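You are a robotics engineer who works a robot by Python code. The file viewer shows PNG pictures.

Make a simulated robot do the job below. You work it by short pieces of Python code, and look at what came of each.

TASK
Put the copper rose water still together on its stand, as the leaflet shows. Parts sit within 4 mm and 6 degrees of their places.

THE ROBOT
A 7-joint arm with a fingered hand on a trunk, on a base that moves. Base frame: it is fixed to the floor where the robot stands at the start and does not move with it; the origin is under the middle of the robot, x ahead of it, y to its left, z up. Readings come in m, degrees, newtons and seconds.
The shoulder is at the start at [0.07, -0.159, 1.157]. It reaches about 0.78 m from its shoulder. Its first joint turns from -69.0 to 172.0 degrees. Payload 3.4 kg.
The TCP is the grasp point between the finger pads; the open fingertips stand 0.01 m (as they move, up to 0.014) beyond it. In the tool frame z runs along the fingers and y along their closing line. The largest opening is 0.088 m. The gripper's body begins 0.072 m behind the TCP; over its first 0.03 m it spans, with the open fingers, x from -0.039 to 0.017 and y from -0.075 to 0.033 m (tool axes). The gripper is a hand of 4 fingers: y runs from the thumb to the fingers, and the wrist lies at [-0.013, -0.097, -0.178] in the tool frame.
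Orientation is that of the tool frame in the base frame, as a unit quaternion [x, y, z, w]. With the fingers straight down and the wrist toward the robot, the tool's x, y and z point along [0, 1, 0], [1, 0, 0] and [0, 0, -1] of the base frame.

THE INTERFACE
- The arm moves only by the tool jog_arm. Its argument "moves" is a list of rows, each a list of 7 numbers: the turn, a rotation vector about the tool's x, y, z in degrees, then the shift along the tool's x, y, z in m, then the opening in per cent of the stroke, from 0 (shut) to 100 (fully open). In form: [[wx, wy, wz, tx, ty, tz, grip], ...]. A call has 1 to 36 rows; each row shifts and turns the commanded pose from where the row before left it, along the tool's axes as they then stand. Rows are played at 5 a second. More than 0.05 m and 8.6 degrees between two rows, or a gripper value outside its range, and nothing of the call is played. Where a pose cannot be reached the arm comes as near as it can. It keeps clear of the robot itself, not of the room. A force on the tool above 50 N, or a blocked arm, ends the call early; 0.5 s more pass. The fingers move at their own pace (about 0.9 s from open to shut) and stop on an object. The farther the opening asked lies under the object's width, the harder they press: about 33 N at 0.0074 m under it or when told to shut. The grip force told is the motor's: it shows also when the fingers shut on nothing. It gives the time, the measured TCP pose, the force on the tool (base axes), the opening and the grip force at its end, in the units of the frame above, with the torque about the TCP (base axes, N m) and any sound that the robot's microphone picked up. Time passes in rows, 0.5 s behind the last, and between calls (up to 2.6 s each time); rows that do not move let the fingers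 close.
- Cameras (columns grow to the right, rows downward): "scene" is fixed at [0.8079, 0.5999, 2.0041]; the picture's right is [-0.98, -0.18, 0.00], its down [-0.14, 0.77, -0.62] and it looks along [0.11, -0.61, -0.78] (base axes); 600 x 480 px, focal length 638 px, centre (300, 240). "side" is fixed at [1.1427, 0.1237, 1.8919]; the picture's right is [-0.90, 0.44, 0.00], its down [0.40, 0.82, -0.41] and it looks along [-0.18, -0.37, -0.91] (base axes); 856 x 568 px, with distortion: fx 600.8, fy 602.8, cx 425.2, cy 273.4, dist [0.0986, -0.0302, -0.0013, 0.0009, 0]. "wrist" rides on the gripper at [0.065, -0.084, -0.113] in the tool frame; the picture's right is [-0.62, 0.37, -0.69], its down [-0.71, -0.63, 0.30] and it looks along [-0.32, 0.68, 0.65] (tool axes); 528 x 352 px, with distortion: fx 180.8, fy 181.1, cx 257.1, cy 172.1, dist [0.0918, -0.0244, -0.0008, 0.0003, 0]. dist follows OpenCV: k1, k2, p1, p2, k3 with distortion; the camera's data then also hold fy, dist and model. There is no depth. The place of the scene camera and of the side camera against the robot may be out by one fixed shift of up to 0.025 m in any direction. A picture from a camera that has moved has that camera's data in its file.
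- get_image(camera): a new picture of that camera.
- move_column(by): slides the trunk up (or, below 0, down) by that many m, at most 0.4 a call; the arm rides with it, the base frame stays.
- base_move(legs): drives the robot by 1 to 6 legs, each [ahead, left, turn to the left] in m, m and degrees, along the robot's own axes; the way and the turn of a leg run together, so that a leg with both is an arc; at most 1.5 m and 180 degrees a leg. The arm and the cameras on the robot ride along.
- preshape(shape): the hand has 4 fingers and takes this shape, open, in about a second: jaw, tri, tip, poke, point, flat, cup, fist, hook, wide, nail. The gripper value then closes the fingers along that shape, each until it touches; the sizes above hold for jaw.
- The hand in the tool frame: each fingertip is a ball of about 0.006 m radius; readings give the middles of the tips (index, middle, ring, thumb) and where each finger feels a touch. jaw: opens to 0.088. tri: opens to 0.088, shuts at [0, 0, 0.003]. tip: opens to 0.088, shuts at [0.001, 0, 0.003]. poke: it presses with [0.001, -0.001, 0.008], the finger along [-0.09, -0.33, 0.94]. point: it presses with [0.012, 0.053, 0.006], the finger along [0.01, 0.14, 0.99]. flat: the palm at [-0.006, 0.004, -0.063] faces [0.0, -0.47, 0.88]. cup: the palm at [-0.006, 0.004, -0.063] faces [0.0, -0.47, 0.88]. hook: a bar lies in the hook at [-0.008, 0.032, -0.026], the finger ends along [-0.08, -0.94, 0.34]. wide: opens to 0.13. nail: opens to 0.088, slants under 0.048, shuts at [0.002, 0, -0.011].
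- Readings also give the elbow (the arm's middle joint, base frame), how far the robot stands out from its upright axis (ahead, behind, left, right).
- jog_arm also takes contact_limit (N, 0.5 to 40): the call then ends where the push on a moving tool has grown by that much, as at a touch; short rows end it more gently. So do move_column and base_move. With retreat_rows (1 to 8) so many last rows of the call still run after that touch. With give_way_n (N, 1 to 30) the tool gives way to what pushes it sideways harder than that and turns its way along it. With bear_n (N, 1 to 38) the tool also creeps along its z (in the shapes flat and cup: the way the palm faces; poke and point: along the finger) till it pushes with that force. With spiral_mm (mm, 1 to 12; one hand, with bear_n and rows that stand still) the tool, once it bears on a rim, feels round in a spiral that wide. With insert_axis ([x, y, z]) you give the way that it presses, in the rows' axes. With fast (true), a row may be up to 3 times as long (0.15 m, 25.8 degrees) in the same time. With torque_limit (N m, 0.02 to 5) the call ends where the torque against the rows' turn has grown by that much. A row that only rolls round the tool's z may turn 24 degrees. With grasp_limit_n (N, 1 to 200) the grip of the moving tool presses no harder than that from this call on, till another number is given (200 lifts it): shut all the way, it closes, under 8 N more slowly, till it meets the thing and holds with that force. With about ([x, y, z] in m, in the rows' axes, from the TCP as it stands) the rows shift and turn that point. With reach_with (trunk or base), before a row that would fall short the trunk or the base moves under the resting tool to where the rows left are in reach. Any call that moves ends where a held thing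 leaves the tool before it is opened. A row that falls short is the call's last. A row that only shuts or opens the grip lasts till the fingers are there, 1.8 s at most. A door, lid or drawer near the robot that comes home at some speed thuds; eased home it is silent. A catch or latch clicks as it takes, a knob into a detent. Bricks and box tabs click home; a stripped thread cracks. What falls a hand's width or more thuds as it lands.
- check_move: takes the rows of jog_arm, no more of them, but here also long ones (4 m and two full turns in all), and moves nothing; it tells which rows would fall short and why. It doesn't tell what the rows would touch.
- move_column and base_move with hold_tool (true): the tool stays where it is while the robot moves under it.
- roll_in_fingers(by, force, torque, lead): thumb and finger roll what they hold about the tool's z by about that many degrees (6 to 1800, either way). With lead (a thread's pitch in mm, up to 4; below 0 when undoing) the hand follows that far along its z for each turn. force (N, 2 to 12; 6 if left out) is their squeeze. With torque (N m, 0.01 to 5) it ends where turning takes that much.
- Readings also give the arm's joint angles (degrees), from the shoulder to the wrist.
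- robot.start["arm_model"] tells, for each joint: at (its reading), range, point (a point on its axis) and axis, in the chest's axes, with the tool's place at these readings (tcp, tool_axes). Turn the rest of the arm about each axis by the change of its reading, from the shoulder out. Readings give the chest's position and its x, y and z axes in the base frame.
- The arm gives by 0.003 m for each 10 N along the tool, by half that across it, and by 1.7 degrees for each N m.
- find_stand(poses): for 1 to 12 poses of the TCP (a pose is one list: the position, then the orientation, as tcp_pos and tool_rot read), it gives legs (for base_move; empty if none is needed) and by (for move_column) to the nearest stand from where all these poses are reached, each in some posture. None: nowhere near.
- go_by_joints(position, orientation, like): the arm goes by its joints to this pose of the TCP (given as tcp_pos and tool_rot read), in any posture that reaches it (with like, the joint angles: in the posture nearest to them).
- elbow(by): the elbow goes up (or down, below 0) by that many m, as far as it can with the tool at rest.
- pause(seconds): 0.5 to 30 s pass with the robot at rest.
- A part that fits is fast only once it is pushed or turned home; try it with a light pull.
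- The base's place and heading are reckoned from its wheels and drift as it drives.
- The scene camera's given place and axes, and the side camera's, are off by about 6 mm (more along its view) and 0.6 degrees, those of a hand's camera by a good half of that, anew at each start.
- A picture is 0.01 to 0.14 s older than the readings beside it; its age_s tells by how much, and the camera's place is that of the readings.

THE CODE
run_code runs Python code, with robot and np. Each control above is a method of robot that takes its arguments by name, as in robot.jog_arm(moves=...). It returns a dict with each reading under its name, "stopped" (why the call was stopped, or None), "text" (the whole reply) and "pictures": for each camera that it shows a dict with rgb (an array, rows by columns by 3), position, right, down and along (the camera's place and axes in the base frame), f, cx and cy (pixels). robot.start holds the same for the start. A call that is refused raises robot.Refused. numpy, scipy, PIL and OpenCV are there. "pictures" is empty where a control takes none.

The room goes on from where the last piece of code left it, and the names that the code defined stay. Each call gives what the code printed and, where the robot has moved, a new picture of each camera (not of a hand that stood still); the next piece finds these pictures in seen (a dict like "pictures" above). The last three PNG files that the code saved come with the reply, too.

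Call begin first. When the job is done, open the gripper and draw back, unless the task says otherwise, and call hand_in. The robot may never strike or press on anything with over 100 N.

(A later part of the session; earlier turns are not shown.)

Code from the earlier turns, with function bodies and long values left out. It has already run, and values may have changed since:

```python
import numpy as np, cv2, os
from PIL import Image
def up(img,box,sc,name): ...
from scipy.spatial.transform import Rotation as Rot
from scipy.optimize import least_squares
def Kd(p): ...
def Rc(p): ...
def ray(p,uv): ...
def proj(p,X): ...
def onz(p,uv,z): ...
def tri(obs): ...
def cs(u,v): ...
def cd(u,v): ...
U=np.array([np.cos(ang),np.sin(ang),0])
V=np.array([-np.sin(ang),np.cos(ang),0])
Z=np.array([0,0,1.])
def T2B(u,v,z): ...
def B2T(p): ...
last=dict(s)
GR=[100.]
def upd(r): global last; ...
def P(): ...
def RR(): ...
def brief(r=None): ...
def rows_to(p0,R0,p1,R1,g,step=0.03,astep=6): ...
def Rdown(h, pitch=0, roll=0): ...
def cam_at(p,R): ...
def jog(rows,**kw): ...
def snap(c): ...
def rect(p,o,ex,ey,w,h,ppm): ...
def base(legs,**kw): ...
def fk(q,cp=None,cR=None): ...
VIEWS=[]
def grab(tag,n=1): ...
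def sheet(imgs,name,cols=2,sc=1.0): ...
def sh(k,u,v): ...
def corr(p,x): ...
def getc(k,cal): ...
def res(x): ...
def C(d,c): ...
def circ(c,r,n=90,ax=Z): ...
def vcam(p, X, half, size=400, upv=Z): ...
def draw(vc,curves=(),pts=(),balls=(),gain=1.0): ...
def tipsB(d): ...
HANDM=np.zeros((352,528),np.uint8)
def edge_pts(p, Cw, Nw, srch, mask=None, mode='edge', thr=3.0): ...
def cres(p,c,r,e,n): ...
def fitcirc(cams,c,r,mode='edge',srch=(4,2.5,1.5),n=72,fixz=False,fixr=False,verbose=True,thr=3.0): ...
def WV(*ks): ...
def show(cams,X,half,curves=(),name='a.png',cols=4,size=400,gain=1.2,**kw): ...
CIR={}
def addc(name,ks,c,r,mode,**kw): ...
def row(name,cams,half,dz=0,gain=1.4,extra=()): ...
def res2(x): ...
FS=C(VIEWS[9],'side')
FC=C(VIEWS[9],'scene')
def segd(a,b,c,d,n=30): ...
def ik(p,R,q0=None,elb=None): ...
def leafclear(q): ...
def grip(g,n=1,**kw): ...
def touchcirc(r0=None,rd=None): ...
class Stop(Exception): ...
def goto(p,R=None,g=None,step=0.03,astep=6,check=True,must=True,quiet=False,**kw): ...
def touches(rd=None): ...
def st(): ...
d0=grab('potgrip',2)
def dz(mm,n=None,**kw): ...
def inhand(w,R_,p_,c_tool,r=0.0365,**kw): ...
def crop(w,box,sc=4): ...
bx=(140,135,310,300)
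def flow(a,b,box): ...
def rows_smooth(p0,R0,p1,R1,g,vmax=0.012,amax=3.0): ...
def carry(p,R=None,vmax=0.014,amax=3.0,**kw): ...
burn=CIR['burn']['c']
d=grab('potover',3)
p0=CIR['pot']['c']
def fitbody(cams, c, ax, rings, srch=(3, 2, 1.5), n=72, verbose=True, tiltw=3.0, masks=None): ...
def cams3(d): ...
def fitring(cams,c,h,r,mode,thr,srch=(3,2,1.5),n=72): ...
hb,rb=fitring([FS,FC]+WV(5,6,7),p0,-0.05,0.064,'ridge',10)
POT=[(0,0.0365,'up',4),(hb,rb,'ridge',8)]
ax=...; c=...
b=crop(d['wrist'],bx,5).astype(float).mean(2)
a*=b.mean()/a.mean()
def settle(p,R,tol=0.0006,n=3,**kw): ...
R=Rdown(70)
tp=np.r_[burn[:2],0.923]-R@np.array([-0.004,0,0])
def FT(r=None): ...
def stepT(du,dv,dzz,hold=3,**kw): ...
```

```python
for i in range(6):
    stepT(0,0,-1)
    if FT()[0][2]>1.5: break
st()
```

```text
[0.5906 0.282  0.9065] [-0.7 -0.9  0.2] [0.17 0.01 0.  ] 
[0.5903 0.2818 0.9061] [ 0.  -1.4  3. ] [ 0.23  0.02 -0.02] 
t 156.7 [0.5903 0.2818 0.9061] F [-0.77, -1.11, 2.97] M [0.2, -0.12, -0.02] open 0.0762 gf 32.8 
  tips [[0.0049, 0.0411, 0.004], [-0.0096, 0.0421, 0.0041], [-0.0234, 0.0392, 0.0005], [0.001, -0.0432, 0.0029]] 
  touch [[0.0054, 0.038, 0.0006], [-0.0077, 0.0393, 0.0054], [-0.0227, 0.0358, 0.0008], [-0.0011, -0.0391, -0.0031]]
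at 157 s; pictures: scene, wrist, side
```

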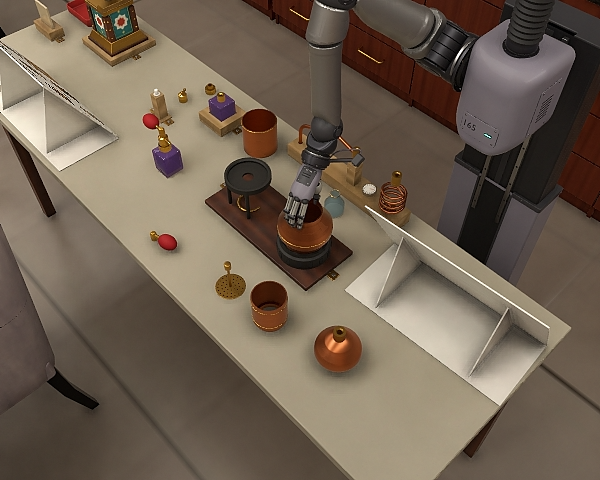

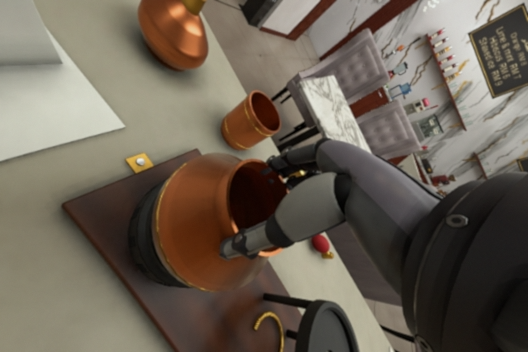

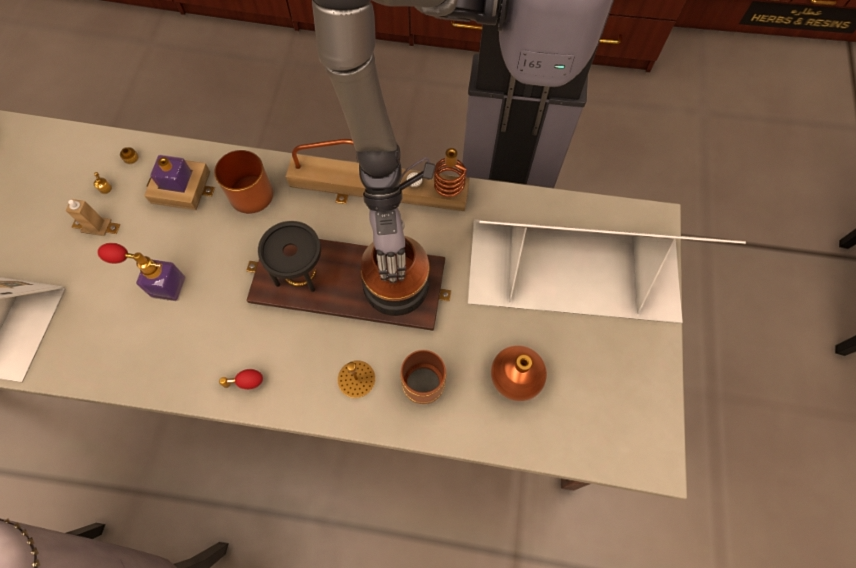

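```python
def ramp(g1,n=6,**kw):
    gs=np.linspace(GR[0],g1,n+1)[1:];GR[0]=g1
    r=jog([[0,0,0,0,0,0,float(g)] for g in gs]+[[0,0,0,0,0,0,float(g1)]]*2,**kw);st();return r
ramp(100)
dz(25,10);goto(T2B(0.62,0.33,1.0),Rdown(65));d1=grab('pot on',3)
goto(T2B(0.56,0.42,1.0),Rdown(80));d2=grab('pot on',3)
goto(T2B(0.66,0.44,1.0),Rdown(70));d3=grab('pot on',3)
cams=[C(d1,'wrist'),C(d2,'wrist'),C(d3,'wrist'),C(d3,'side'),C(d3,'scene')]
c,ax=fitbody(cams,np.r_[burn[:2],0.9185],Z,POT[:1],tiltw=0.1);potc=c
print('burner',B2T(burn))
show(cams,c-0.05*ax,0.10,[circ(c,0.0365,50,ax),circ(burn,0.0545,50)],cols=3,size=450,gain=1.4)
```

```text
t 164.6 [0.59   0.2821 0.9066] F [-0.09, 0.03, -0.16] M [0.02, 0.04, -0.04] open 0.0813 gf 0.1 
  tips [[0.0054, 0.0462, 0.0031], [-0.0083, 0.0472, 0.0047], [-0.024, 0.0438, 0.0006], [0.0001, -0.0481, 0.0022]] 
  touch [[0.0053, 0.0372, -0.0064], None, None, None] 
at [0.6191 0.3284 0.9993] err mm [1.6 0.8 0.7] deg 0.4 stop None F [0.1, -0.6, 1.5] 
at [0.5608 0.4227 0.9991] err mm [-2.2 -1.8  0.9] deg 0.2 stop None F [0.1, -0.3, -0.2] 
at [0.66   0.4394 1.0014] err mm [ 0.3  0.5 -1.4] deg 0.1 stop None F [0.4, 0.3, 0.0] 
T [0.5931 0.2819 0.9181] tilt u,v deg [-3.1  4. ] med 0.33 [47, 7, 0, 72, 72]
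burner [0.5944 0.2841 0.8207]
at 173 s; pictures: scene, wrist, side, a.png
```

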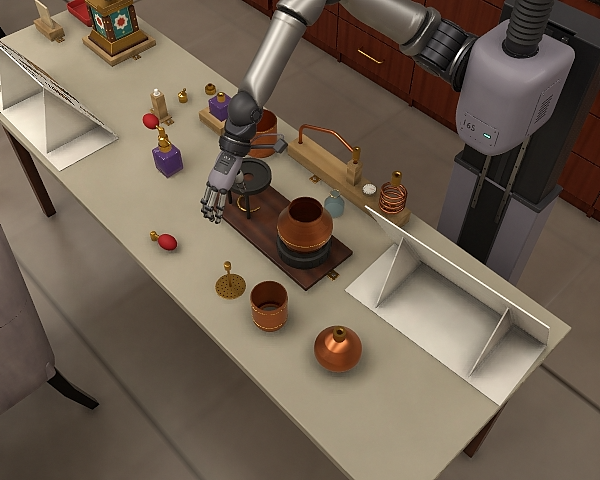

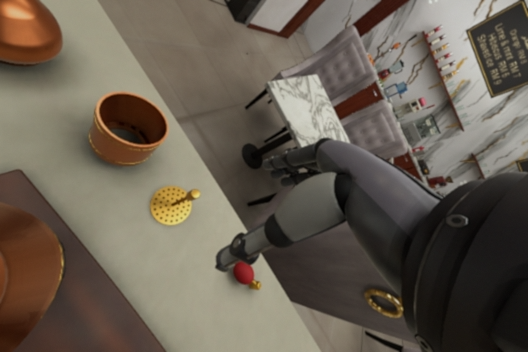

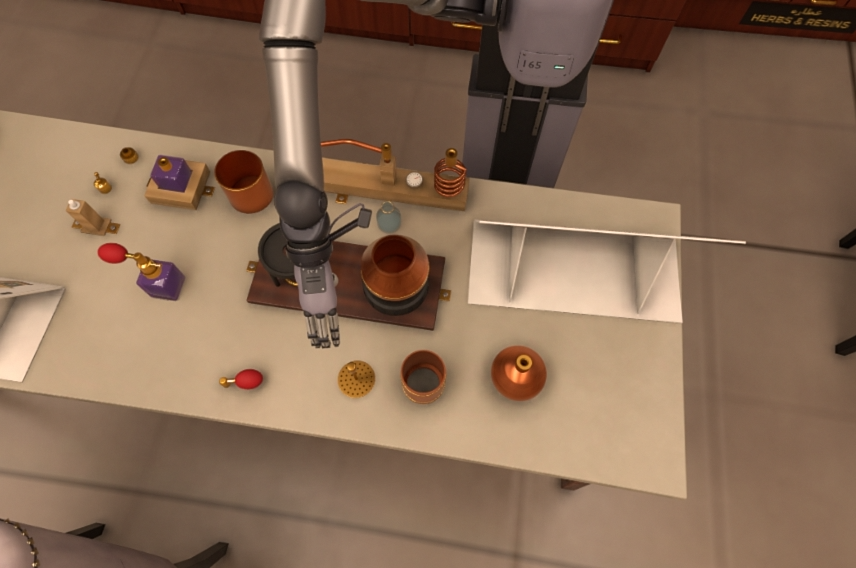

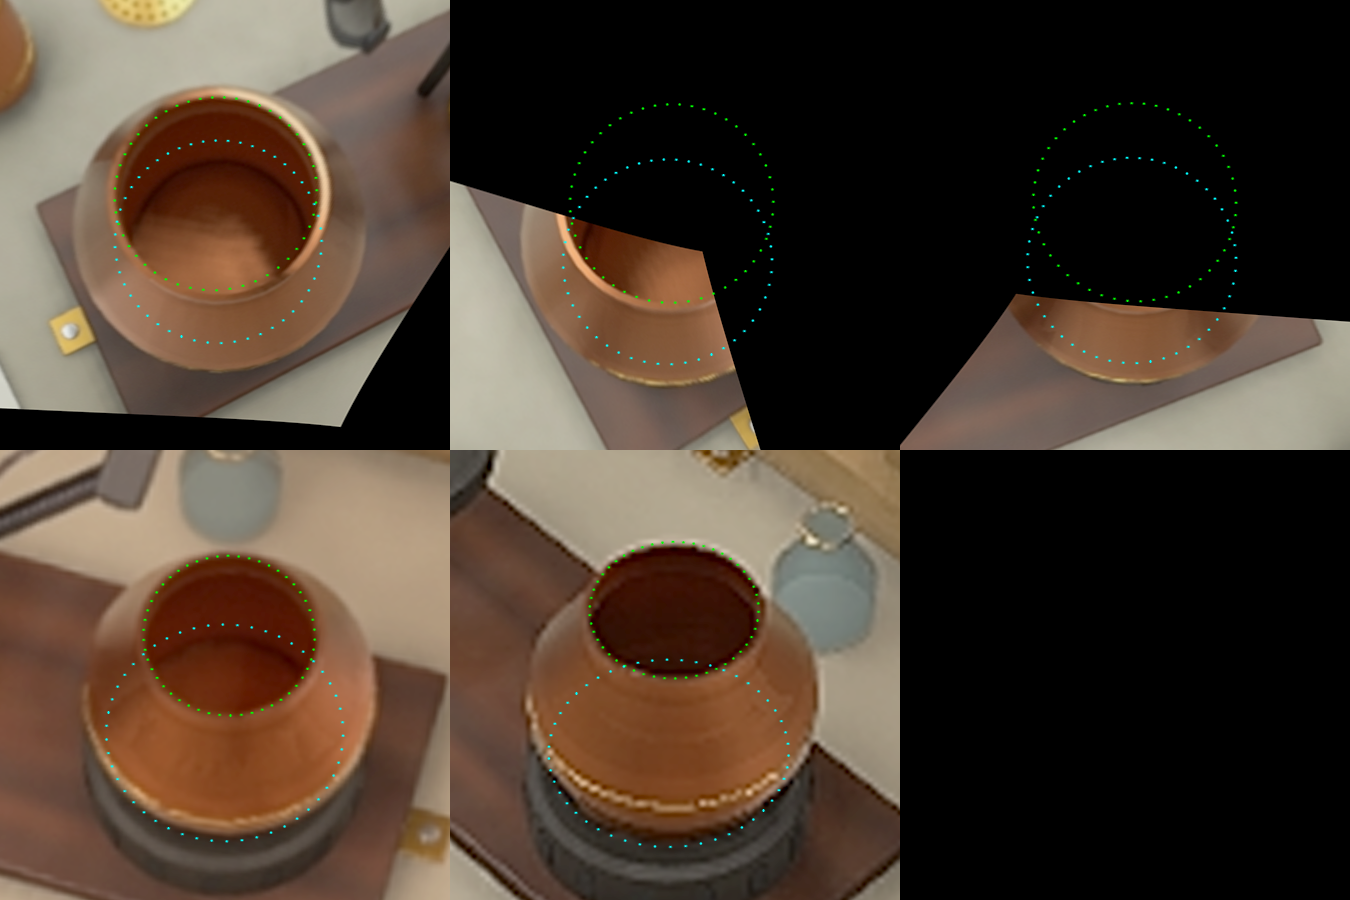

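```python
goto(T2B(0.66,0.33,1.15),Rdown(55));d1=grab('pot on',3)
goto(T2B(0.66,0.30,1.06),Rdown(55));d2=grab('pot on',3)
goto(T2B(0.61,0.36,1.05),Rdown(60,-15));d4=grab('pot on',3)
cams=[C(d1,'wrist'),C(d2,'wrist'),C(d4,'wrist'),C(d3,'side'),C(d3,'scene')]
c,r_,_=fitcirc(cams,potc,0.0365,'up',srch=(2,1.5))
for p in cams: fitcirc([p],c,r_,'up',srch=(2,1.5),fixz=True)
for p in WV(0,1)+[FS,FC]: fitcirc([p],burn,0.0544,'up',srch=(2,1.5),fixz=True,thr=1.5)
show(cams[:3],c-0.05*Z,0.08,[circ(c,r_,50),circ(c-0.1*Z,0.047,50),circ(c-0.049*Z,0.0655,50)],cols=3,size=520,gain=1.5)
```

```text
at [0.6598 0.3304 1.1486] err mm [-0.1 -0.4  1.4] deg 0.4 stop None F [-0.2, -0.4, 0.3] 
at [0.6598 0.3    1.0607] err mm [ 0.2 -0.2 -0.7] deg 0.3 stop None F [0.7, -0.2, 0.0] 
at [0.6084 0.3599 1.0515] err mm [ 1.4 -0.8 -1.5] deg 0.2 stop None F [0.1, 0.3, 0.4] 
T [0.5928 0.2817 0.9165] r 0.0370 med|res| 0.37 [72, 69, 63, 72, 71]
T [0.5932 0.2822 0.9165] r 0.0370 med|res| 0.12 [72]
T [0.5929 0.2812 0.9165] r 0.0372 med|res| 0.10 [70]
T [0.5919 0.2818 0.9165] r 0.0370 med|res| 0.10 [66]
T [0.5935 0.2803 0.9165] r 0.0379 med|res| 0.19 [72]
T [0.5933 0.281  0.9165] r 0.0380 med|res| 0.14 [72]
T [0.5942 0.2841 0.8207] r 0.0544 med|res| 0.11 [72]
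T [0.5952 0.283  0.8207] r 0.0545 med|res| 0.08 [72]
T [0.5943 0.2854 0.8207] r 0.0529 med|res| 0.18 [72]
T [0.5933 0.2859 0.8207] r 0.0525 med|res| 0.11 [65]
at 179 s; pictures: scene, wrist, side, a.png
```

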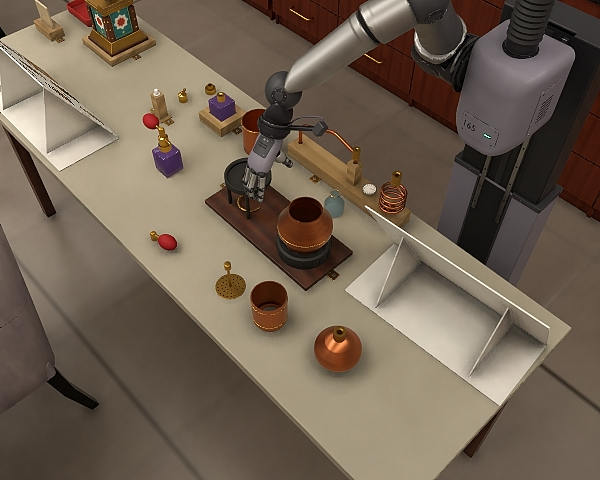

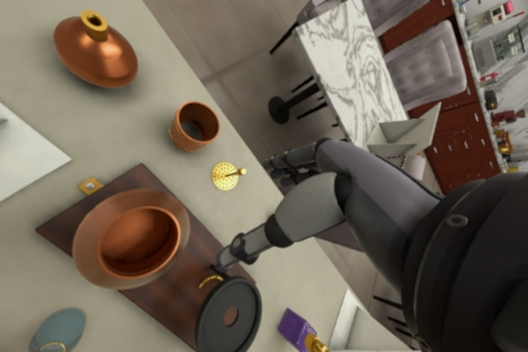

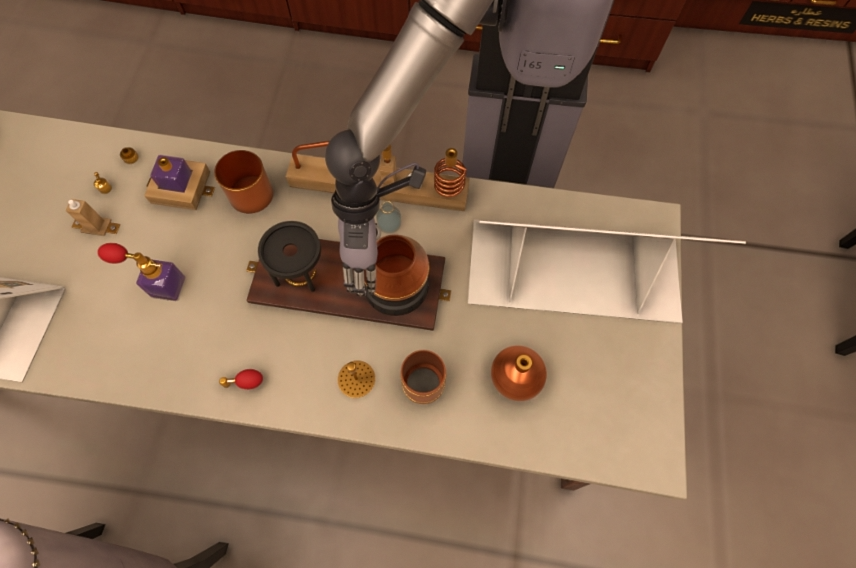

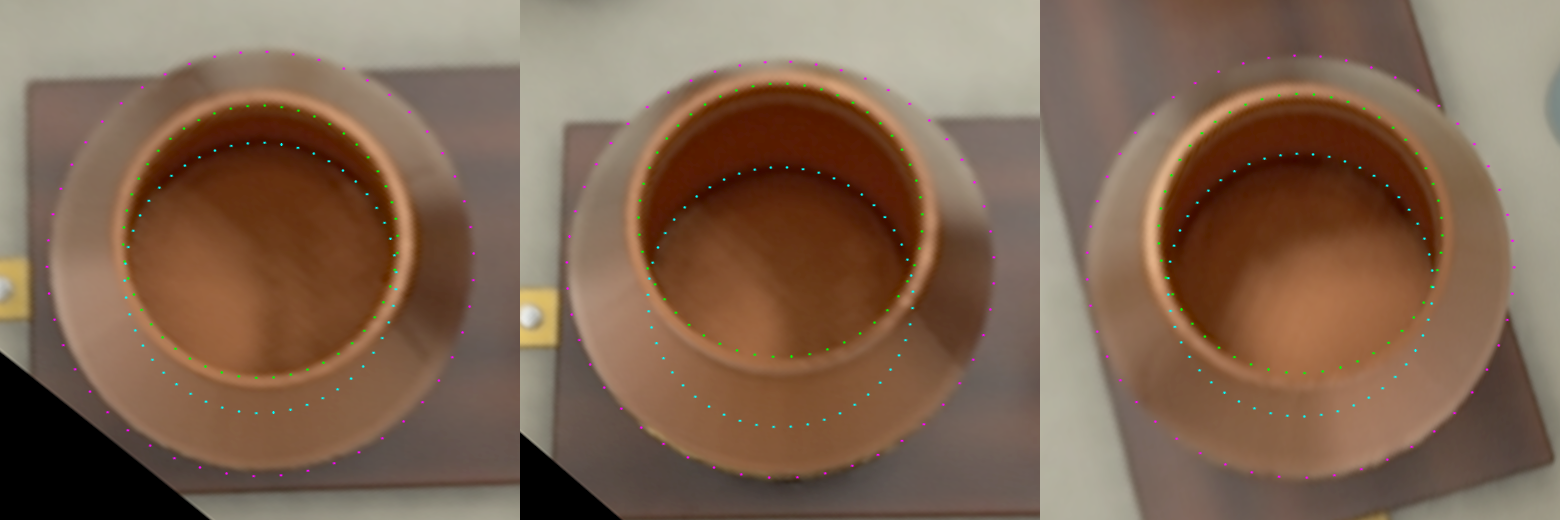

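```python
potc=c.copy();R=Rdown(60)
tp=np.r_[potc[:2],0.9045]-R@np.array([-0.004,0,0])
goto(tp+0.04*Z,R);settle(tp+0.02*Z,R)
goto(tp,R,step=0.003,contact_limit=4,must=False);st()
grip(86,2);grip(74,2);upd(robot.pause(seconds=1));st();print(touchcirc(0.0395))
```

```text
at [0.591  0.2804 0.9448] err mm [-1.3  2.  -0.3] deg 0.6 stop None F [-1.0, 0.1, -0.5] 
settled [0.589  0.2804 0.9266] err [ 0.4  0.9 -2.1] deg 0.3
at [0.5896 0.2818 0.9041] err mm [-0.9  0.1  0.4] deg 0.3 stop None F [0.1, 0.9, -0.3] 
t 185.9 [0.5896 0.2818 0.9041] F [0.1, 0.9, -0.3] M [0.01, -0.01, -0.01] open 0.0833 gf 0.0 
  tips [[0.0052, 0.0491, 0.0017], [-0.0093, 0.0492, 0.0037], [-0.0241, 0.0507, 0.0002], [0.0001, -0.0495, 0.0007]] 
  touch None 
grip 86 open 0.0788 gf 14.6 tips [[0.0045, 0.0469, 0.0039], [-0.0099, 0.0446, 0.004], [-0.023, 0.0437, 0.0002], [0.0001, -0.0428, 0.0027]] F [0.0, -1.3, 2.4] None {'touch': [[0.0048, 0.0394, -0.0094], [-0.0093, 0.0414, 0.0058], None, [-0.0008, -0.0374, -0.0065]]}
grip 74 open 0.0781 gf 32.8 tips [[0.0052, 0.0445, 0.0039], [-0.0099, 0.0446, 0.004], [-0.0228, 0.0422, 0.0004], [-0.0006, -0.04, 0.003]] F [-1.1, -0.1, 3.5] None {'touch': [[0.0055, 0.04, -0.0088], [-0.0098, 0.0406, 0.005], [-0.0214, 0.0388, 0.0002], [0.0002, -0.0373, -0.004]]}
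t 188.7 [0.5895 0.2817 0.9038] F [-0.7, 0.14, 2.74] M [0.09, -0.09, -0.01] open 0.0778 gf 32.8 
  tips [[0.0052, 0.0445, 0.0039], [-0.009, 0.0441, 0.0033], [-0.0229, 0.0407, 0.0], [-0.0002, -0.0409, 0.0033]] 
  touch [[0.005, 0.0395, -0.009], [-0.0086, 0.0409, 0.005], [-0.0225, 0.0374, 0.0001], [0.0001, -0.0368, -0.0057]] 
(array([-0.0061,  0.0017,  0.03  ]), array([-0.0001, -0.0002, -0.0002, -0.0005]))
at 189 s; pictures: scene, wrist, side
```

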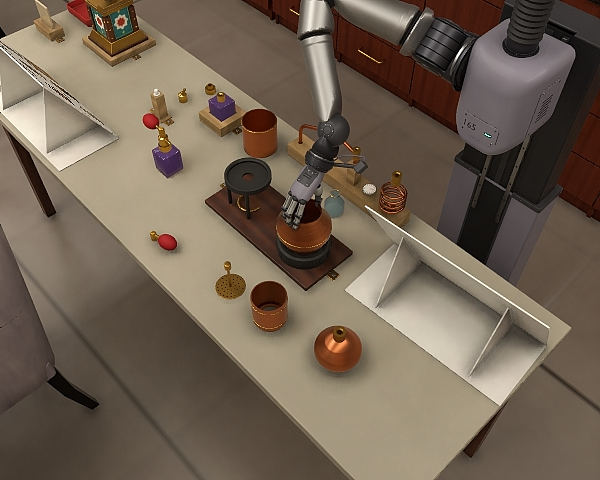

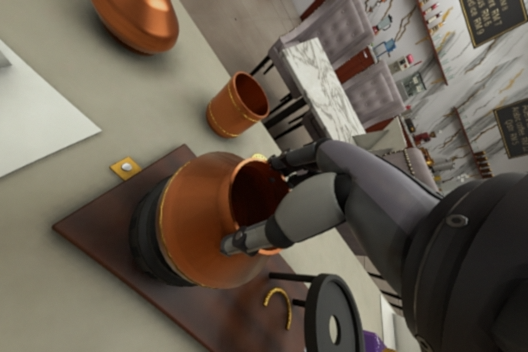

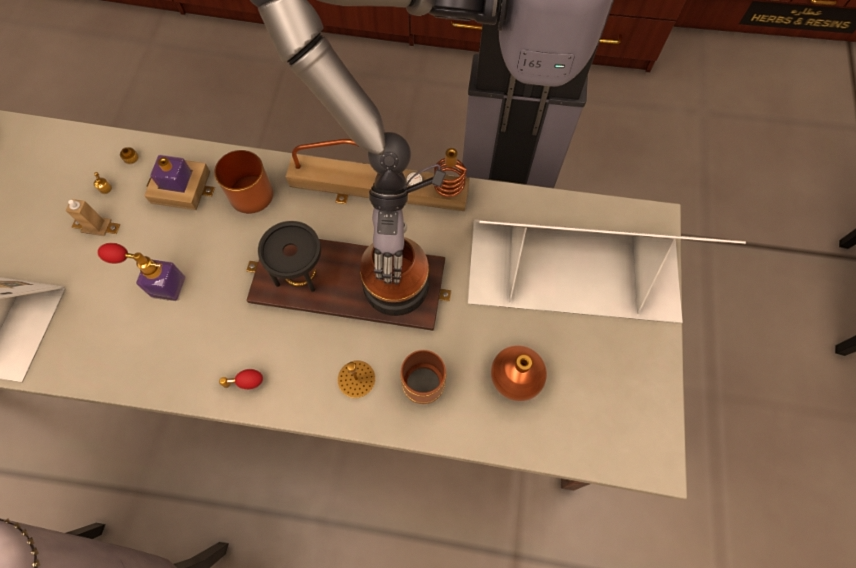

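```python
def avg(c,n=4):
    ps=[snap(c) for i in range(n)];pc=dict(ps[0]);pc['rgb']=np.mean([x['rgb'].astype(np.float32) for x in ps],0).round().astype(np.uint8);return pc
def ringxy(p,c,r,mode='ridge',thr=8,srch=(2.5,1.5),n=72,sel=None):
    c=np.array(c,float)
    for s_ in srch:
        e=edge_pts(p,circ(c,r,n),(circ(c,r,n)-c)/r,s_,None,mode,thr)
        if sel is not None: e=e[sel(circ(c,r,n)[e[:,0].astype(int)]-c)]
        so=least_squares(lambda x:cres(p,np.r_[x,c[2]],r,e,n),c[:2],loss='cauchy',f_scale=.5,x_scale=.001);c[:2]=so.x
    return c
def beadpos(d):
    return [B2T(ringxy(C(d,k),potc+hb*Z,0.0655,sel=lambda X,k=k:(X@(V if k=='side' else (V-U)/1.414))>0.0))[:2] for k in('side','scene')]
print('before',beadpos(d3))
dd=grab('x',3);print('gripped',beadpos(dd))
for i in range(7):
    stepT(0,0,1.5)
    if FT()[0][2]<-3.8: break
stepT(0,0,1)
dd=grab('x',3);print('lifted',beadpos(dd));st()
```

```text
before [array([0.5922, 0.2825]), array([0.5897, 0.2837])]
gripped [array([0.5929, 0.2854]), array([0.5904, 0.2867])]
[0.5894 0.2819 0.9038] [ 0.6 -0.3  1.4] [ 0.2   0.02 -0.04] 
[0.5897 0.2818 0.904 ] [-0.1  0.4 -1.3] [ 0.18 -0.01  0.04] 
[0.5888 0.2834 0.9077] [ 0.1  0.1 -3.6] [-0.01 -0.01 -0.03] 
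[0.5889 0.2822 0.9072] [ 0.1 -0.  -4.2] [ 0.01  0.04 -0.05] 
[0.5901 0.2823 0.9094] [ 0.2 -0.2 -4.1] [-0.02  0.01 -0.02] 
lifted [array([0.5929, 0.2839]), array([0.5918, 0.2847])]
t 194.6 [0.5901 0.2823 0.9093] F [0.16, -0.11, -4.29] M [0.02, 0.04, 0.01] open 0.0756 gf 33.0 
  tips [[0.0049, 0.0431, 0.0043], [-0.0084, 0.0438, 0.0041], [-0.0232, 0.0405, 0.0011], [0.0001, -0.0413, 0.0026]] 
  touch [[0.0058, 0.0387, -0.0075], [-0.0087, 0.0389, 0.0045], [-0.0213, 0.0371, 0.0016], [-0.0004, -0.0369, -0.0038]]
at 195 s; pictures: scene, wrist, side
```

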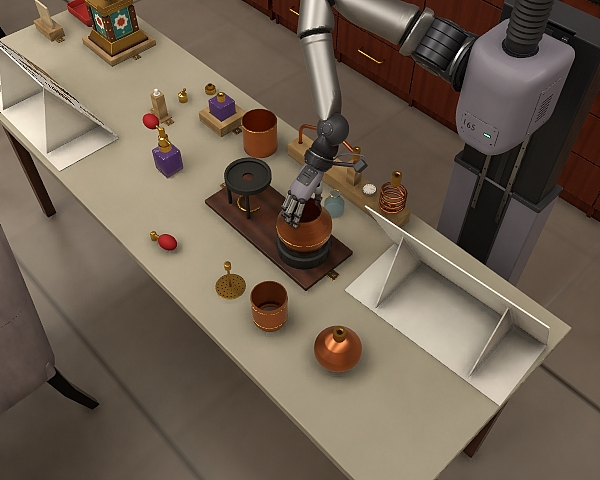

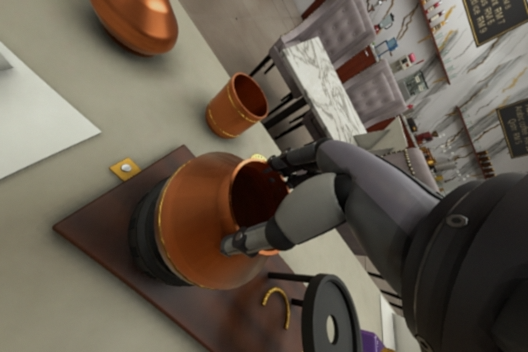

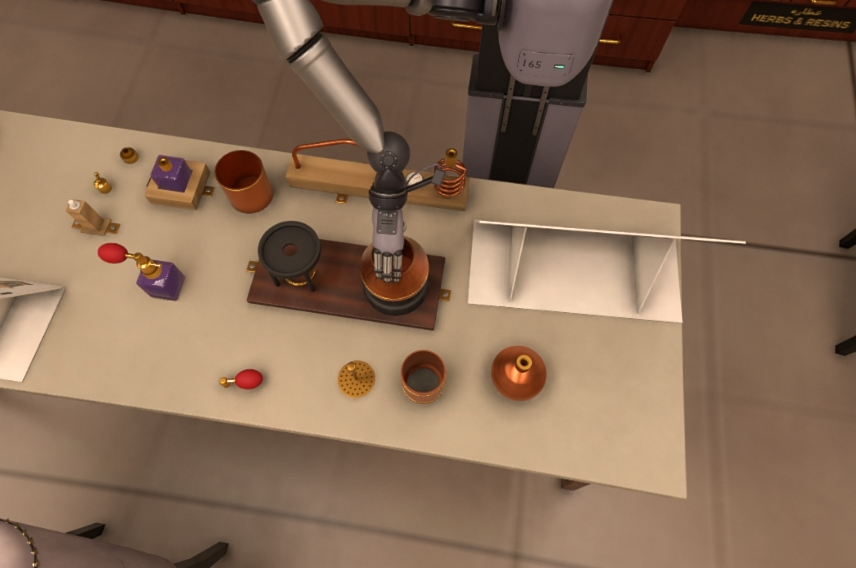

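```python
stepT(0.4,-0.4,-1)
for i in range(10):
    stepT(0,0,-1.2)
    if FT()[0][2]>0.5: break
ramp(100);grip(100,4)
dd=grab('x',3);print('released',beadpos(dd))
dz(25,10)
goto(T2B(0.66,0.30,1.06),Rdown(55));d2=grab('pot on',3)
goto(T2B(0.66,0.33,1.15),Rdown(55));d1=grab('pot on',3)
print('after',beadpos(d1))
cams=[C(d1,'wrist'),C(d2,'wrist'),C(d1,'side'),C(d1,'scene')]
for p in cams: fitcirc([p],potc,0.037,'up',srch=(3,2,1.5),fixz=True)
```

```text
[0.5902 0.2824 0.9085] [-0.2  0.  -3.7] [-0.01 -0.01 -0.01] 
[0.5899 0.2819 0.907 ] [ 0. -0. -4.] [ 0.    0.03 -0.03] 
[0.5902 0.2817 0.9065] [-0.   0.1 -3.3] [0.07 0.01 0.05] 
[0.5896 0.282  0.9069] [-0.1 -0.8  0.1] [ 0.2  -0.02  0.05] 
[0.589  0.2819 0.9065] [ 0.2 -0.9  2.3] [ 0.23 -0.03  0.02] 
t 202.3 [0.5904 0.282  0.9043] F [-0.22, 0.36, 1.12] M [-0.04, 0.02, 0.02] open 0.0854 gf 0.1 
  tips [[0.0055, 0.0493, 0.0014], [-0.01, 0.0497, 0.0034], [-0.0231, 0.0495, 0.0003], [-0.0002, -0.0496, 0.0012]] 
  touch None 
grip 100 open 0.0853 gf 0.1 tips [[0.0055, 0.0493, 0.0014], [-0.01, 0.0497, 0.0034], [-0.0231, 0.0495, 0.0003], [-0.0002, -0.0496, 0.0012]] F [0.7, 0.4, -0.6] None {}
released [array([0.5933, 0.2824]), array([0.5907, 0.2837])]
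at [0.6599 0.3006 1.0612] err mm [-0.3 -0.6 -1.2] deg 0.3 stop None F [-0.4, -0.3, -0.4] 
at [0.6601 0.3298 1.1492] err mm [0.  0.2 0.8] deg 0.4 stop None F [0.1, -0.3, -0.2] 
after [array([0.5934, 0.2825]), array([0.5907, 0.2837])]
T [0.594  0.2825 0.9165] r 0.0370 med|res| 0.11 [72]
T [0.594  0.2823 0.9165] r 0.0370 med|res| 0.10 [70]
T [0.5941 0.2803 0.9165] r 0.0377 med|res| 0.20 [69]
T [0.5942 0.281  0.9165] r 0.0379 med|res| 0.10 [71]
at 211 s; pictures: scene, wrist, side
```

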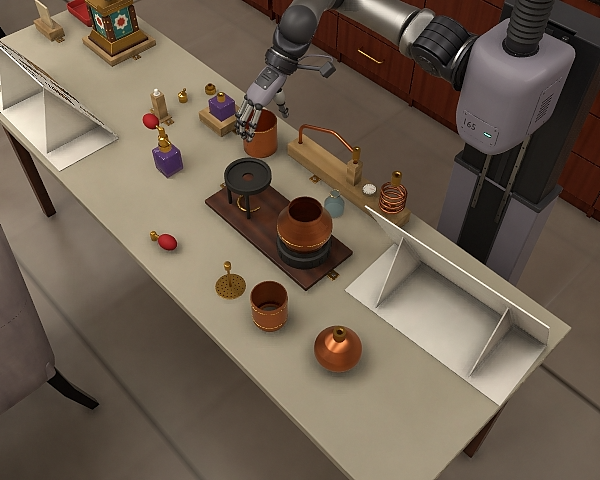

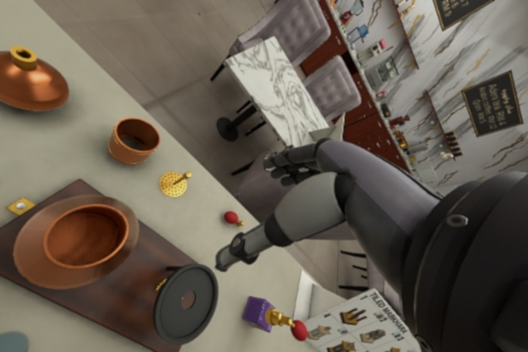

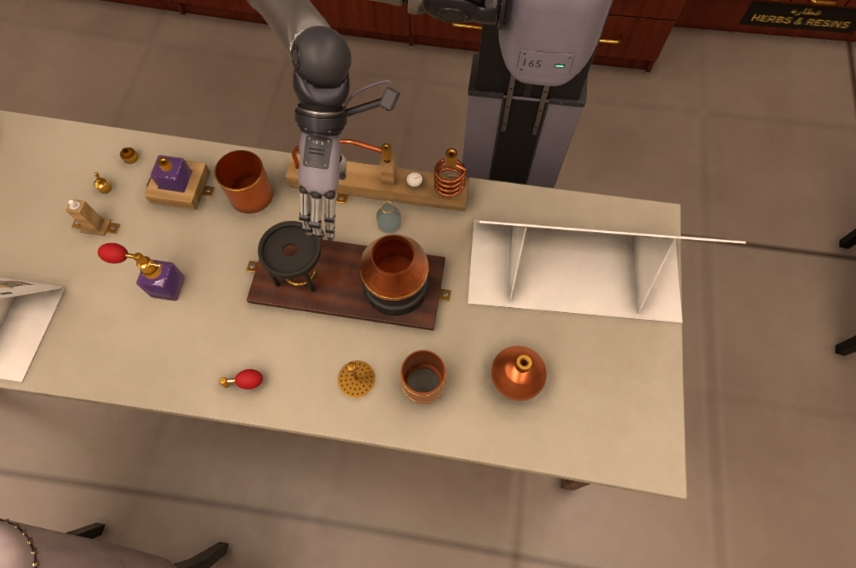

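```python
potc=T2B(0.594,0.2824,0.9175)
colc=CIR['col']['c'].copy();R=Rdown(70)
goto(T2B(0.56,0.44,1.03),R)
tp=colc-0.016*Z-R@np.array([-0.004,0,0])
goto(tp+0.05*Z,R);d=grab('col',3)
c,r_,_=fitcirc(WV(-1,3,4)+[FS,FC],colc,0.0365,'up',srch=(2,1.5))
fitcirc(WV(-1),c,r_,'up',srch=(2,1.5),fixz=True)
settle(tp+0.026*Z,R)
goto(tp,R,step=0.003,contact_limit=3,must=False);st()
print(last['joint angles'])
```

```text
at [0.5606 0.4387 1.0301] err mm [ 0.3  1.4 -0.1] deg 0.3 stop None F [0.3, 0.6, -0.8] 
at [0.5038 0.4702 0.8889] err mm [ 0.5 -0.7  0.7] deg 0.1 stop None F [0.3, 0.2, 0.1] 
T [0.5083 0.471  0.8557] r 0.0371 med|res| 0.37 [46, 55, 72, 72, 69]
T [0.5078 0.4707 0.8557] r 0.0364 med|res| 0.10 [48]
settled [0.5063 0.4707 0.866 ] err [-1.9  0.3 -0.4] deg 0.5
at [0.5028 0.4707 0.8403] err mm [ 1.  -1.7 -0.7] deg 0.2 stop None F [0.0, -1.0, 1.2] 
t 221.3 [0.5028 0.4707 0.8403] F [0.0, -1.0, 1.2] M [-0.01, -0.01, -0.03] open 0.0853 gf 0.1 
  tips [[0.0055, 0.0493, 0.0014], [-0.01, 0.0497, 0.0034], [-0.0231, 0.0495, 0.0003], [-0.0002, -0.0496, 0.0012]] 
  touch [None, None, None, [0.0012, -0.0386, -0.0111]] 
[93.0, 34.1, 47.8, 80.8, 55.6, 23.5, -114.5]
at 221 s; pictures: scene, wrist, side
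```

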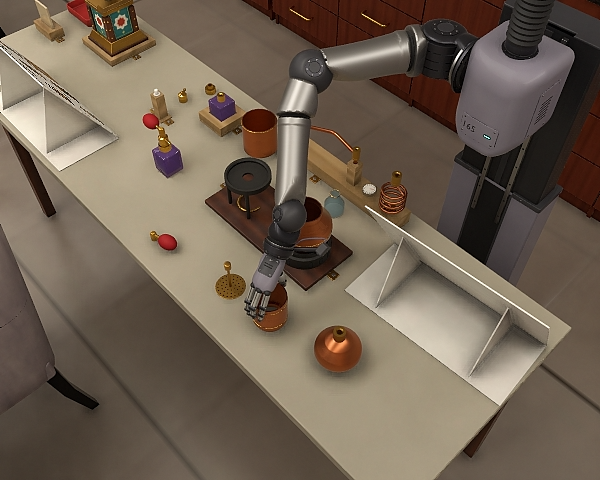

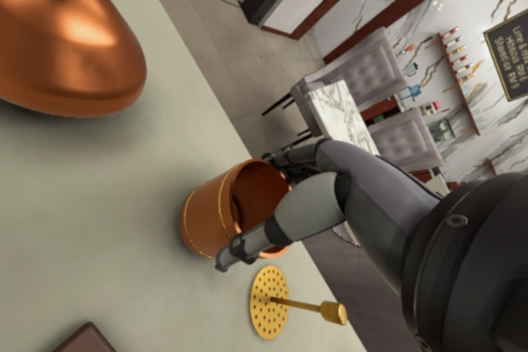

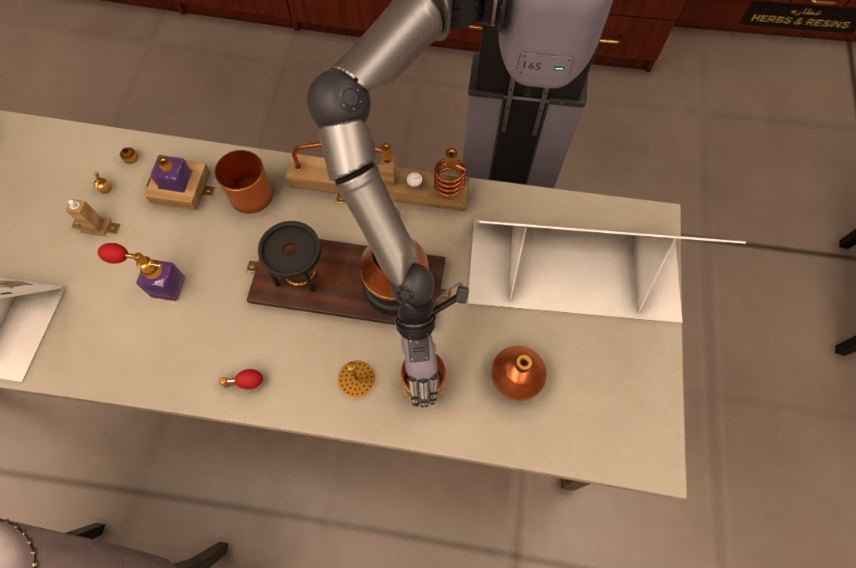

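```python
dc0=grab('col0',2)
grip(88,2,grasp_limit_n=20);grip(76,2);upd(robot.pause(seconds=1));st()
dz(8);upd(robot.pause(seconds=1));st();w1=snap('wrist')
upd(robot.pause(seconds=3));st();print(flow(w1,snap('wrist'),(205,150,255,222)))
```

```text
grip 88 open 0.0781 gf 6.7 tips [[0.0052, 0.0468, 0.0031], [-0.008, 0.0435, 0.0028], [-0.0232, 0.0414, 0.0], [0.0005, -0.0458, 0.002]] F [0.4, 0.8, 3.1] None {'touch': [[0.0034, 0.0371, -0.0106], [-0.0088, 0.0377, 0.0037], None, [0.0005, -0.0401, -0.0111]]}
grip 76 open 0.0781 gf 14.5 tips [[0.0048, 0.0448, 0.0047], [-0.0105, 0.0433, 0.003], [-0.0232, 0.0414, 0.0], [0.0014, -0.0441, 0.0028]] F [-1.4, -1.2, 2.4] None {'touch': [[0.0041, 0.0389, -0.0099], [-0.0093, 0.0401, 0.003], [-0.0207, 0.0366, 0.0002], [0.0009, -0.0382, -0.0108]]}
t 225.1 [0.5034 0.4711 0.8414] F [-0.73, -0.32, 3.21] M [0.17, -0.07, 0.05] open 0.0779 gf 19.6 
  tips [[0.0053, 0.046, 0.0043], [-0.0099, 0.0432, 0.003], [-0.0227, 0.04, 0.0], [0.0002, -0.0434, 0.0035]] 
  touch [[0.0048, 0.0377, -0.0093], [-0.0087, 0.039, 0.003], [-0.0207, 0.036, 0.0004], [0.0013, -0.0378, -0.0113]] 
t 227.5 [0.5039 0.4704 0.8468] F [-0.06, -0.03, -1.45] M [0.01, 0.04, -0.02] open 0.0763 gf 19.7 
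  tips [[0.0045, 0.0429, 0.0034], [-0.0098, 0.0427, 0.0029], [-0.0227, 0.04, 0.0], [0.0002, -0.0434, 0.0035]] 
  touch [[0.0057, 0.0382, -0.0101], [-0.0093, 0.0388, 0.0024], [-0.0209, 0.037, 0.0006], [-0.0008, -0.038, -0.0109]] 
t 230.5 [0.5039 0.4704 0.8467] F [0.29, 0.02, -1.58] M [-0.03, 0.0, -0.02] open 0.0763 gf 19.7 
  tips [[0.0045, 0.0429, 0.0034], [-0.0081, 0.0435, 0.0042], [-0.0227, 0.04, 0.0], [0.0003, -0.0423, 0.0026]] 
  touch [[0.005, 0.0383, -0.0102], [-0.0089, 0.0396, 0.0031], [-0.0212, 0.0368, -0.0004], [0.0004, -0.0385, -0.0109]] 
[-0.0054 -0.1302]
at 230 s; pictures: scene, wrist, side
```

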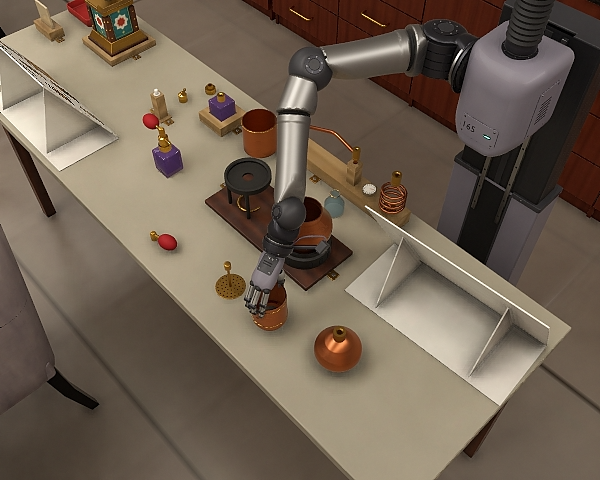

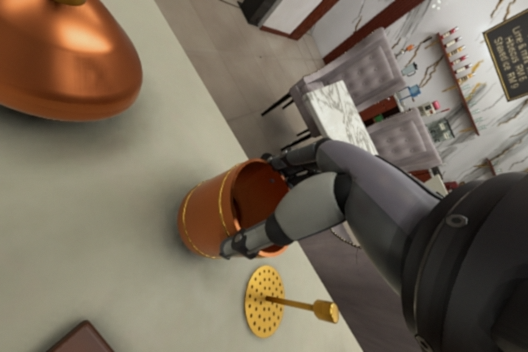

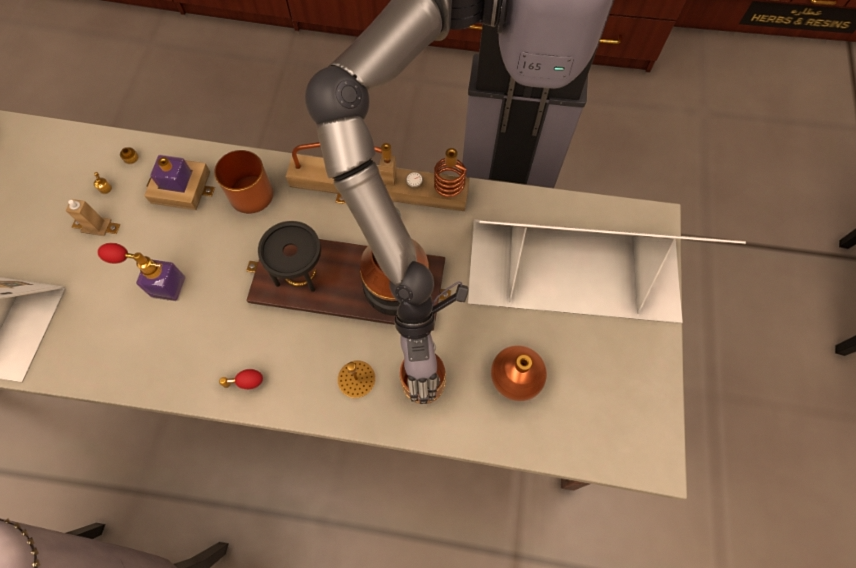

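```python
camsT=WV(1,3,4,8)+[C(dc0,'wrist'),FS,FC]
h1,r1=fitring(camsT,colc,-0.013,0.040,'ridge',8,srch=(2,1.5));h2,r2=fitring(camsT,colc,-0.068,0.040,'ridge',8,srch=(3,2,1.5))
COL=[(0,0.0365,'up',4),(h1,r1,'ridge',8),(h2,r2,'ridge',8)]
carry(np.r_[P()[:2],1.02],R,vmax=0.02)
R=Rdown(60)
carry(np.r_[potc[:2],1.017]-R@np.array([-0.004,0,0]),R);st()
d=grab('colover',3)
c,ax=fitbody(cams3(d),d['p']+d['R']@np.array([-0.004,0,-0.013]),Z,COL)
print('tool',d['R'].T@(c-d['p']),d['R'].T@ax,'bottom',B2T(c-0.092*ax))
show(cams3(d),c-0.06*ax,0.08,[circ(c+h*ax,r,50,ax) for h,r,_,_ in COL]+[circ(potc,0.037,50),circ(c-0.092*ax,0.035,40,ax)],cols=3,size=520,gain=1.4)
show([C(dc0,'wrist'),C(VIEWS[1],'wrist'),FC],colc-0.05*Z,0.07,[circ(colc+h*Z,r,50) for h,r,_,_ in COL]+[circ(colc-0.092*Z,0.035,40)],'b.png',cols=3,size=520,gain=1.4)
```

```text
ring -0.011628070894279821 0.03998371475158028 0.4765569324220834
ring -0.07365755171462807 0.03790557743468139 0.5744945003990707
at [0.5045 0.471  1.022 ] err mm [-0.8 -0.2 -2. ] deg 0.4 F [-0.2, 0.6, -2.1] open 0.0763 gf 19.9 J [118.6, 41.1, 49.5, 92.7, 87.1, 38.1, -139.3] 
at [0.5892 0.2829 1.0181] err mm [ 0.2 -1.2 -1.1] deg 0.3 F [0.6, 0.0, -1.1] open 0.0761 gf 20.4 J [140.3, 89.2, 37.3, 139.7, 59.5, 63.5, -126.7] 
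t 238.4 [0.5892 0.2829 1.0181] F [0.6, 0.0, -1.1] M [-0.03, -0.02, -0.01] open 0.0761 gf 20.4 
  tips [[0.0045, 0.0429, 0.0034], [-0.01, 0.0432, 0.0036], [-0.0227, 0.04, 0.0], [0.0007, -0.043, 0.0027]] 
  touch [[0.0034, 0.0377, -0.0099], [-0.0087, 0.0388, 0.0042], [-0.022, 0.0364, 0.0003], [-0.0003, -0.0385, -0.0096]] 
T [0.5946 0.2812 1.0326] tilt u,v deg [ 1.5 -0.2] med 0.43 [18, 15, 15, 19, 28, 48, 37, 39, 39]
tool [-0.0051 -0.002  -0.0144] [-0.0262 -0.0064 -0.9996] bottom [0.5921 0.2816 0.9406]
at 239 s; pictures: scene, wrist, side, a.png, b.png
```

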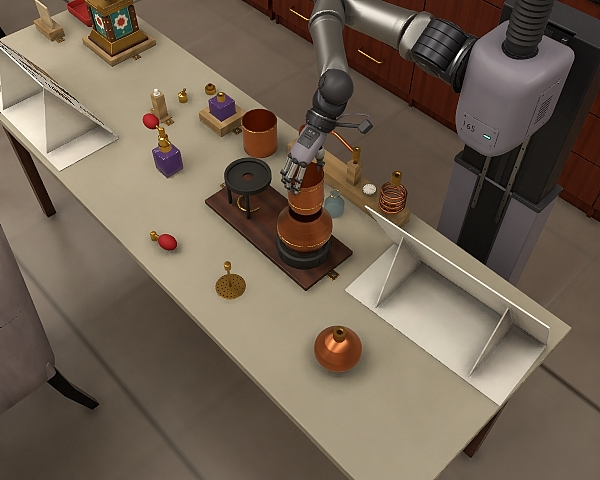

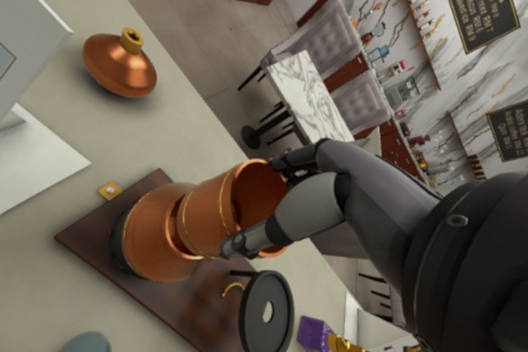

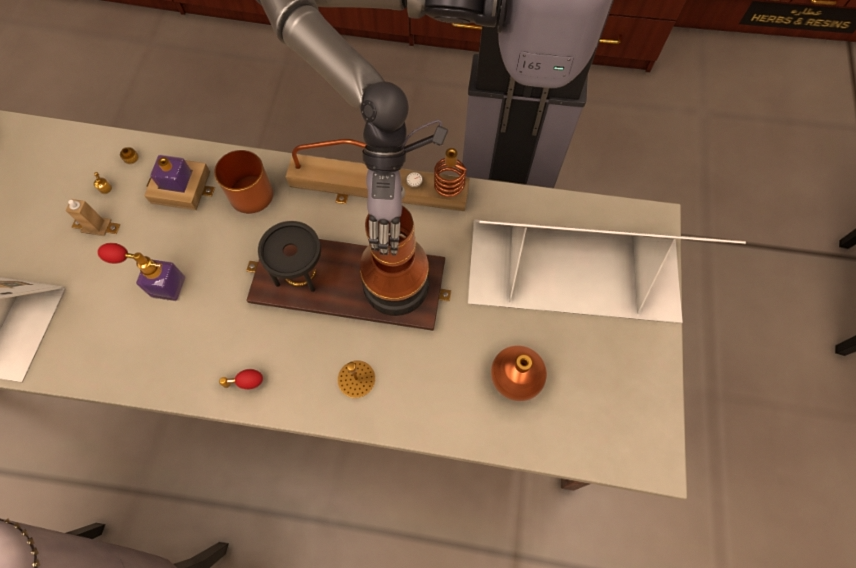

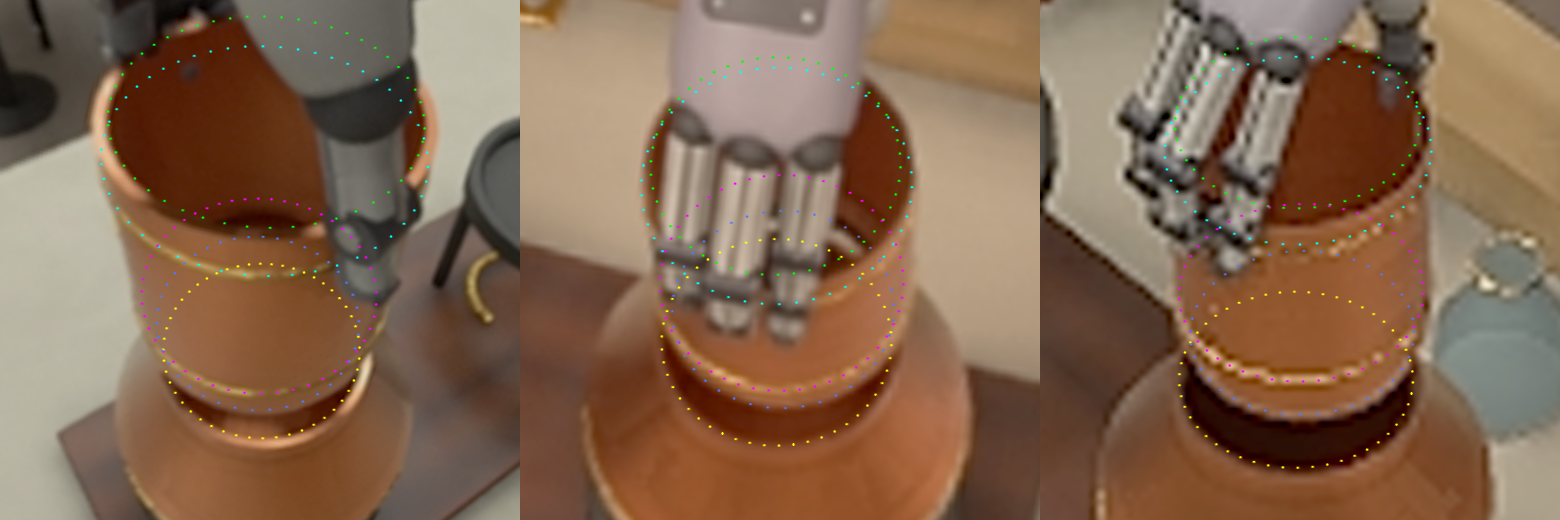

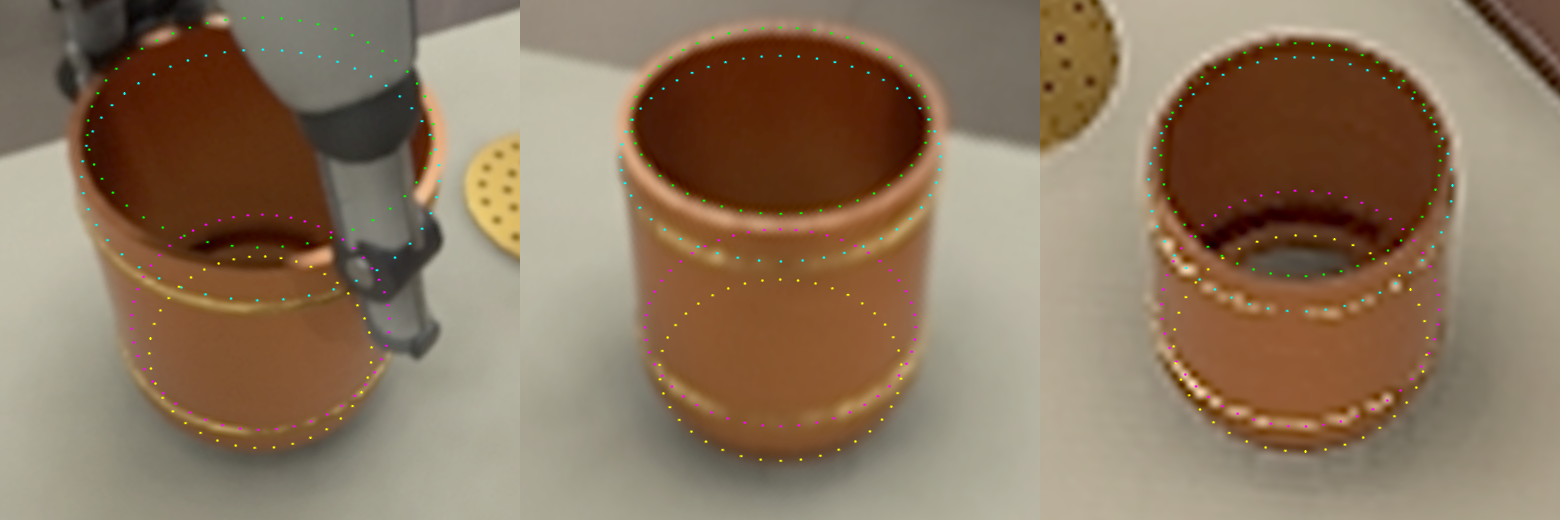

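```python
tp=P()+0.0018*U+0.0003*V
settle(tp-0.014*Z,R)
r=dz(-26,26,contact_limit=3);st()
for i in range(5):
    stepT(0,0,-1)
    if FT()[0][2]>3: break
```

```text
settled [0.5902 0.2827 1.0044] err [ 0.9 -0.2 -0.2] deg 0.5
t 246.4 [0.5901 0.2836 0.9864] F [-0.1, 0.5, 0.2] M [0.07, -0.02, -0.01] open 0.0785 gf 19.8 
  tips [[0.0046, 0.0431, 0.0047], [-0.0098, 0.0425, 0.0044], [-0.0242, 0.0402, 0.0009], [-0.0003, -0.044, 0.0026]] 
  touch [[0.0037, 0.0377, -0.0093], [-0.0087, 0.0392, 0.0041], [-0.0219, 0.0367, 0.001], [0.0, -0.0386, -0.01]] stopped in row 22: the force on the tool changed by as much as was asked; the commanded pose now lies on the row's line, as far along as the tool got
[0.5904 0.2832 0.9863] [-0.3  0.   0.6] [ 0.07 -0.05  0.01] 
[0.5901 0.2817 0.9853] [-0.6 -0.   2.2] [ 0.16 -0.04  0.04] 
[0.5902 0.2821 0.9851] [-0.2 -0.3  3.6] [ 0.12 -0.04  0.  ]
at 249 s; pictures: scene, wrist, side
```

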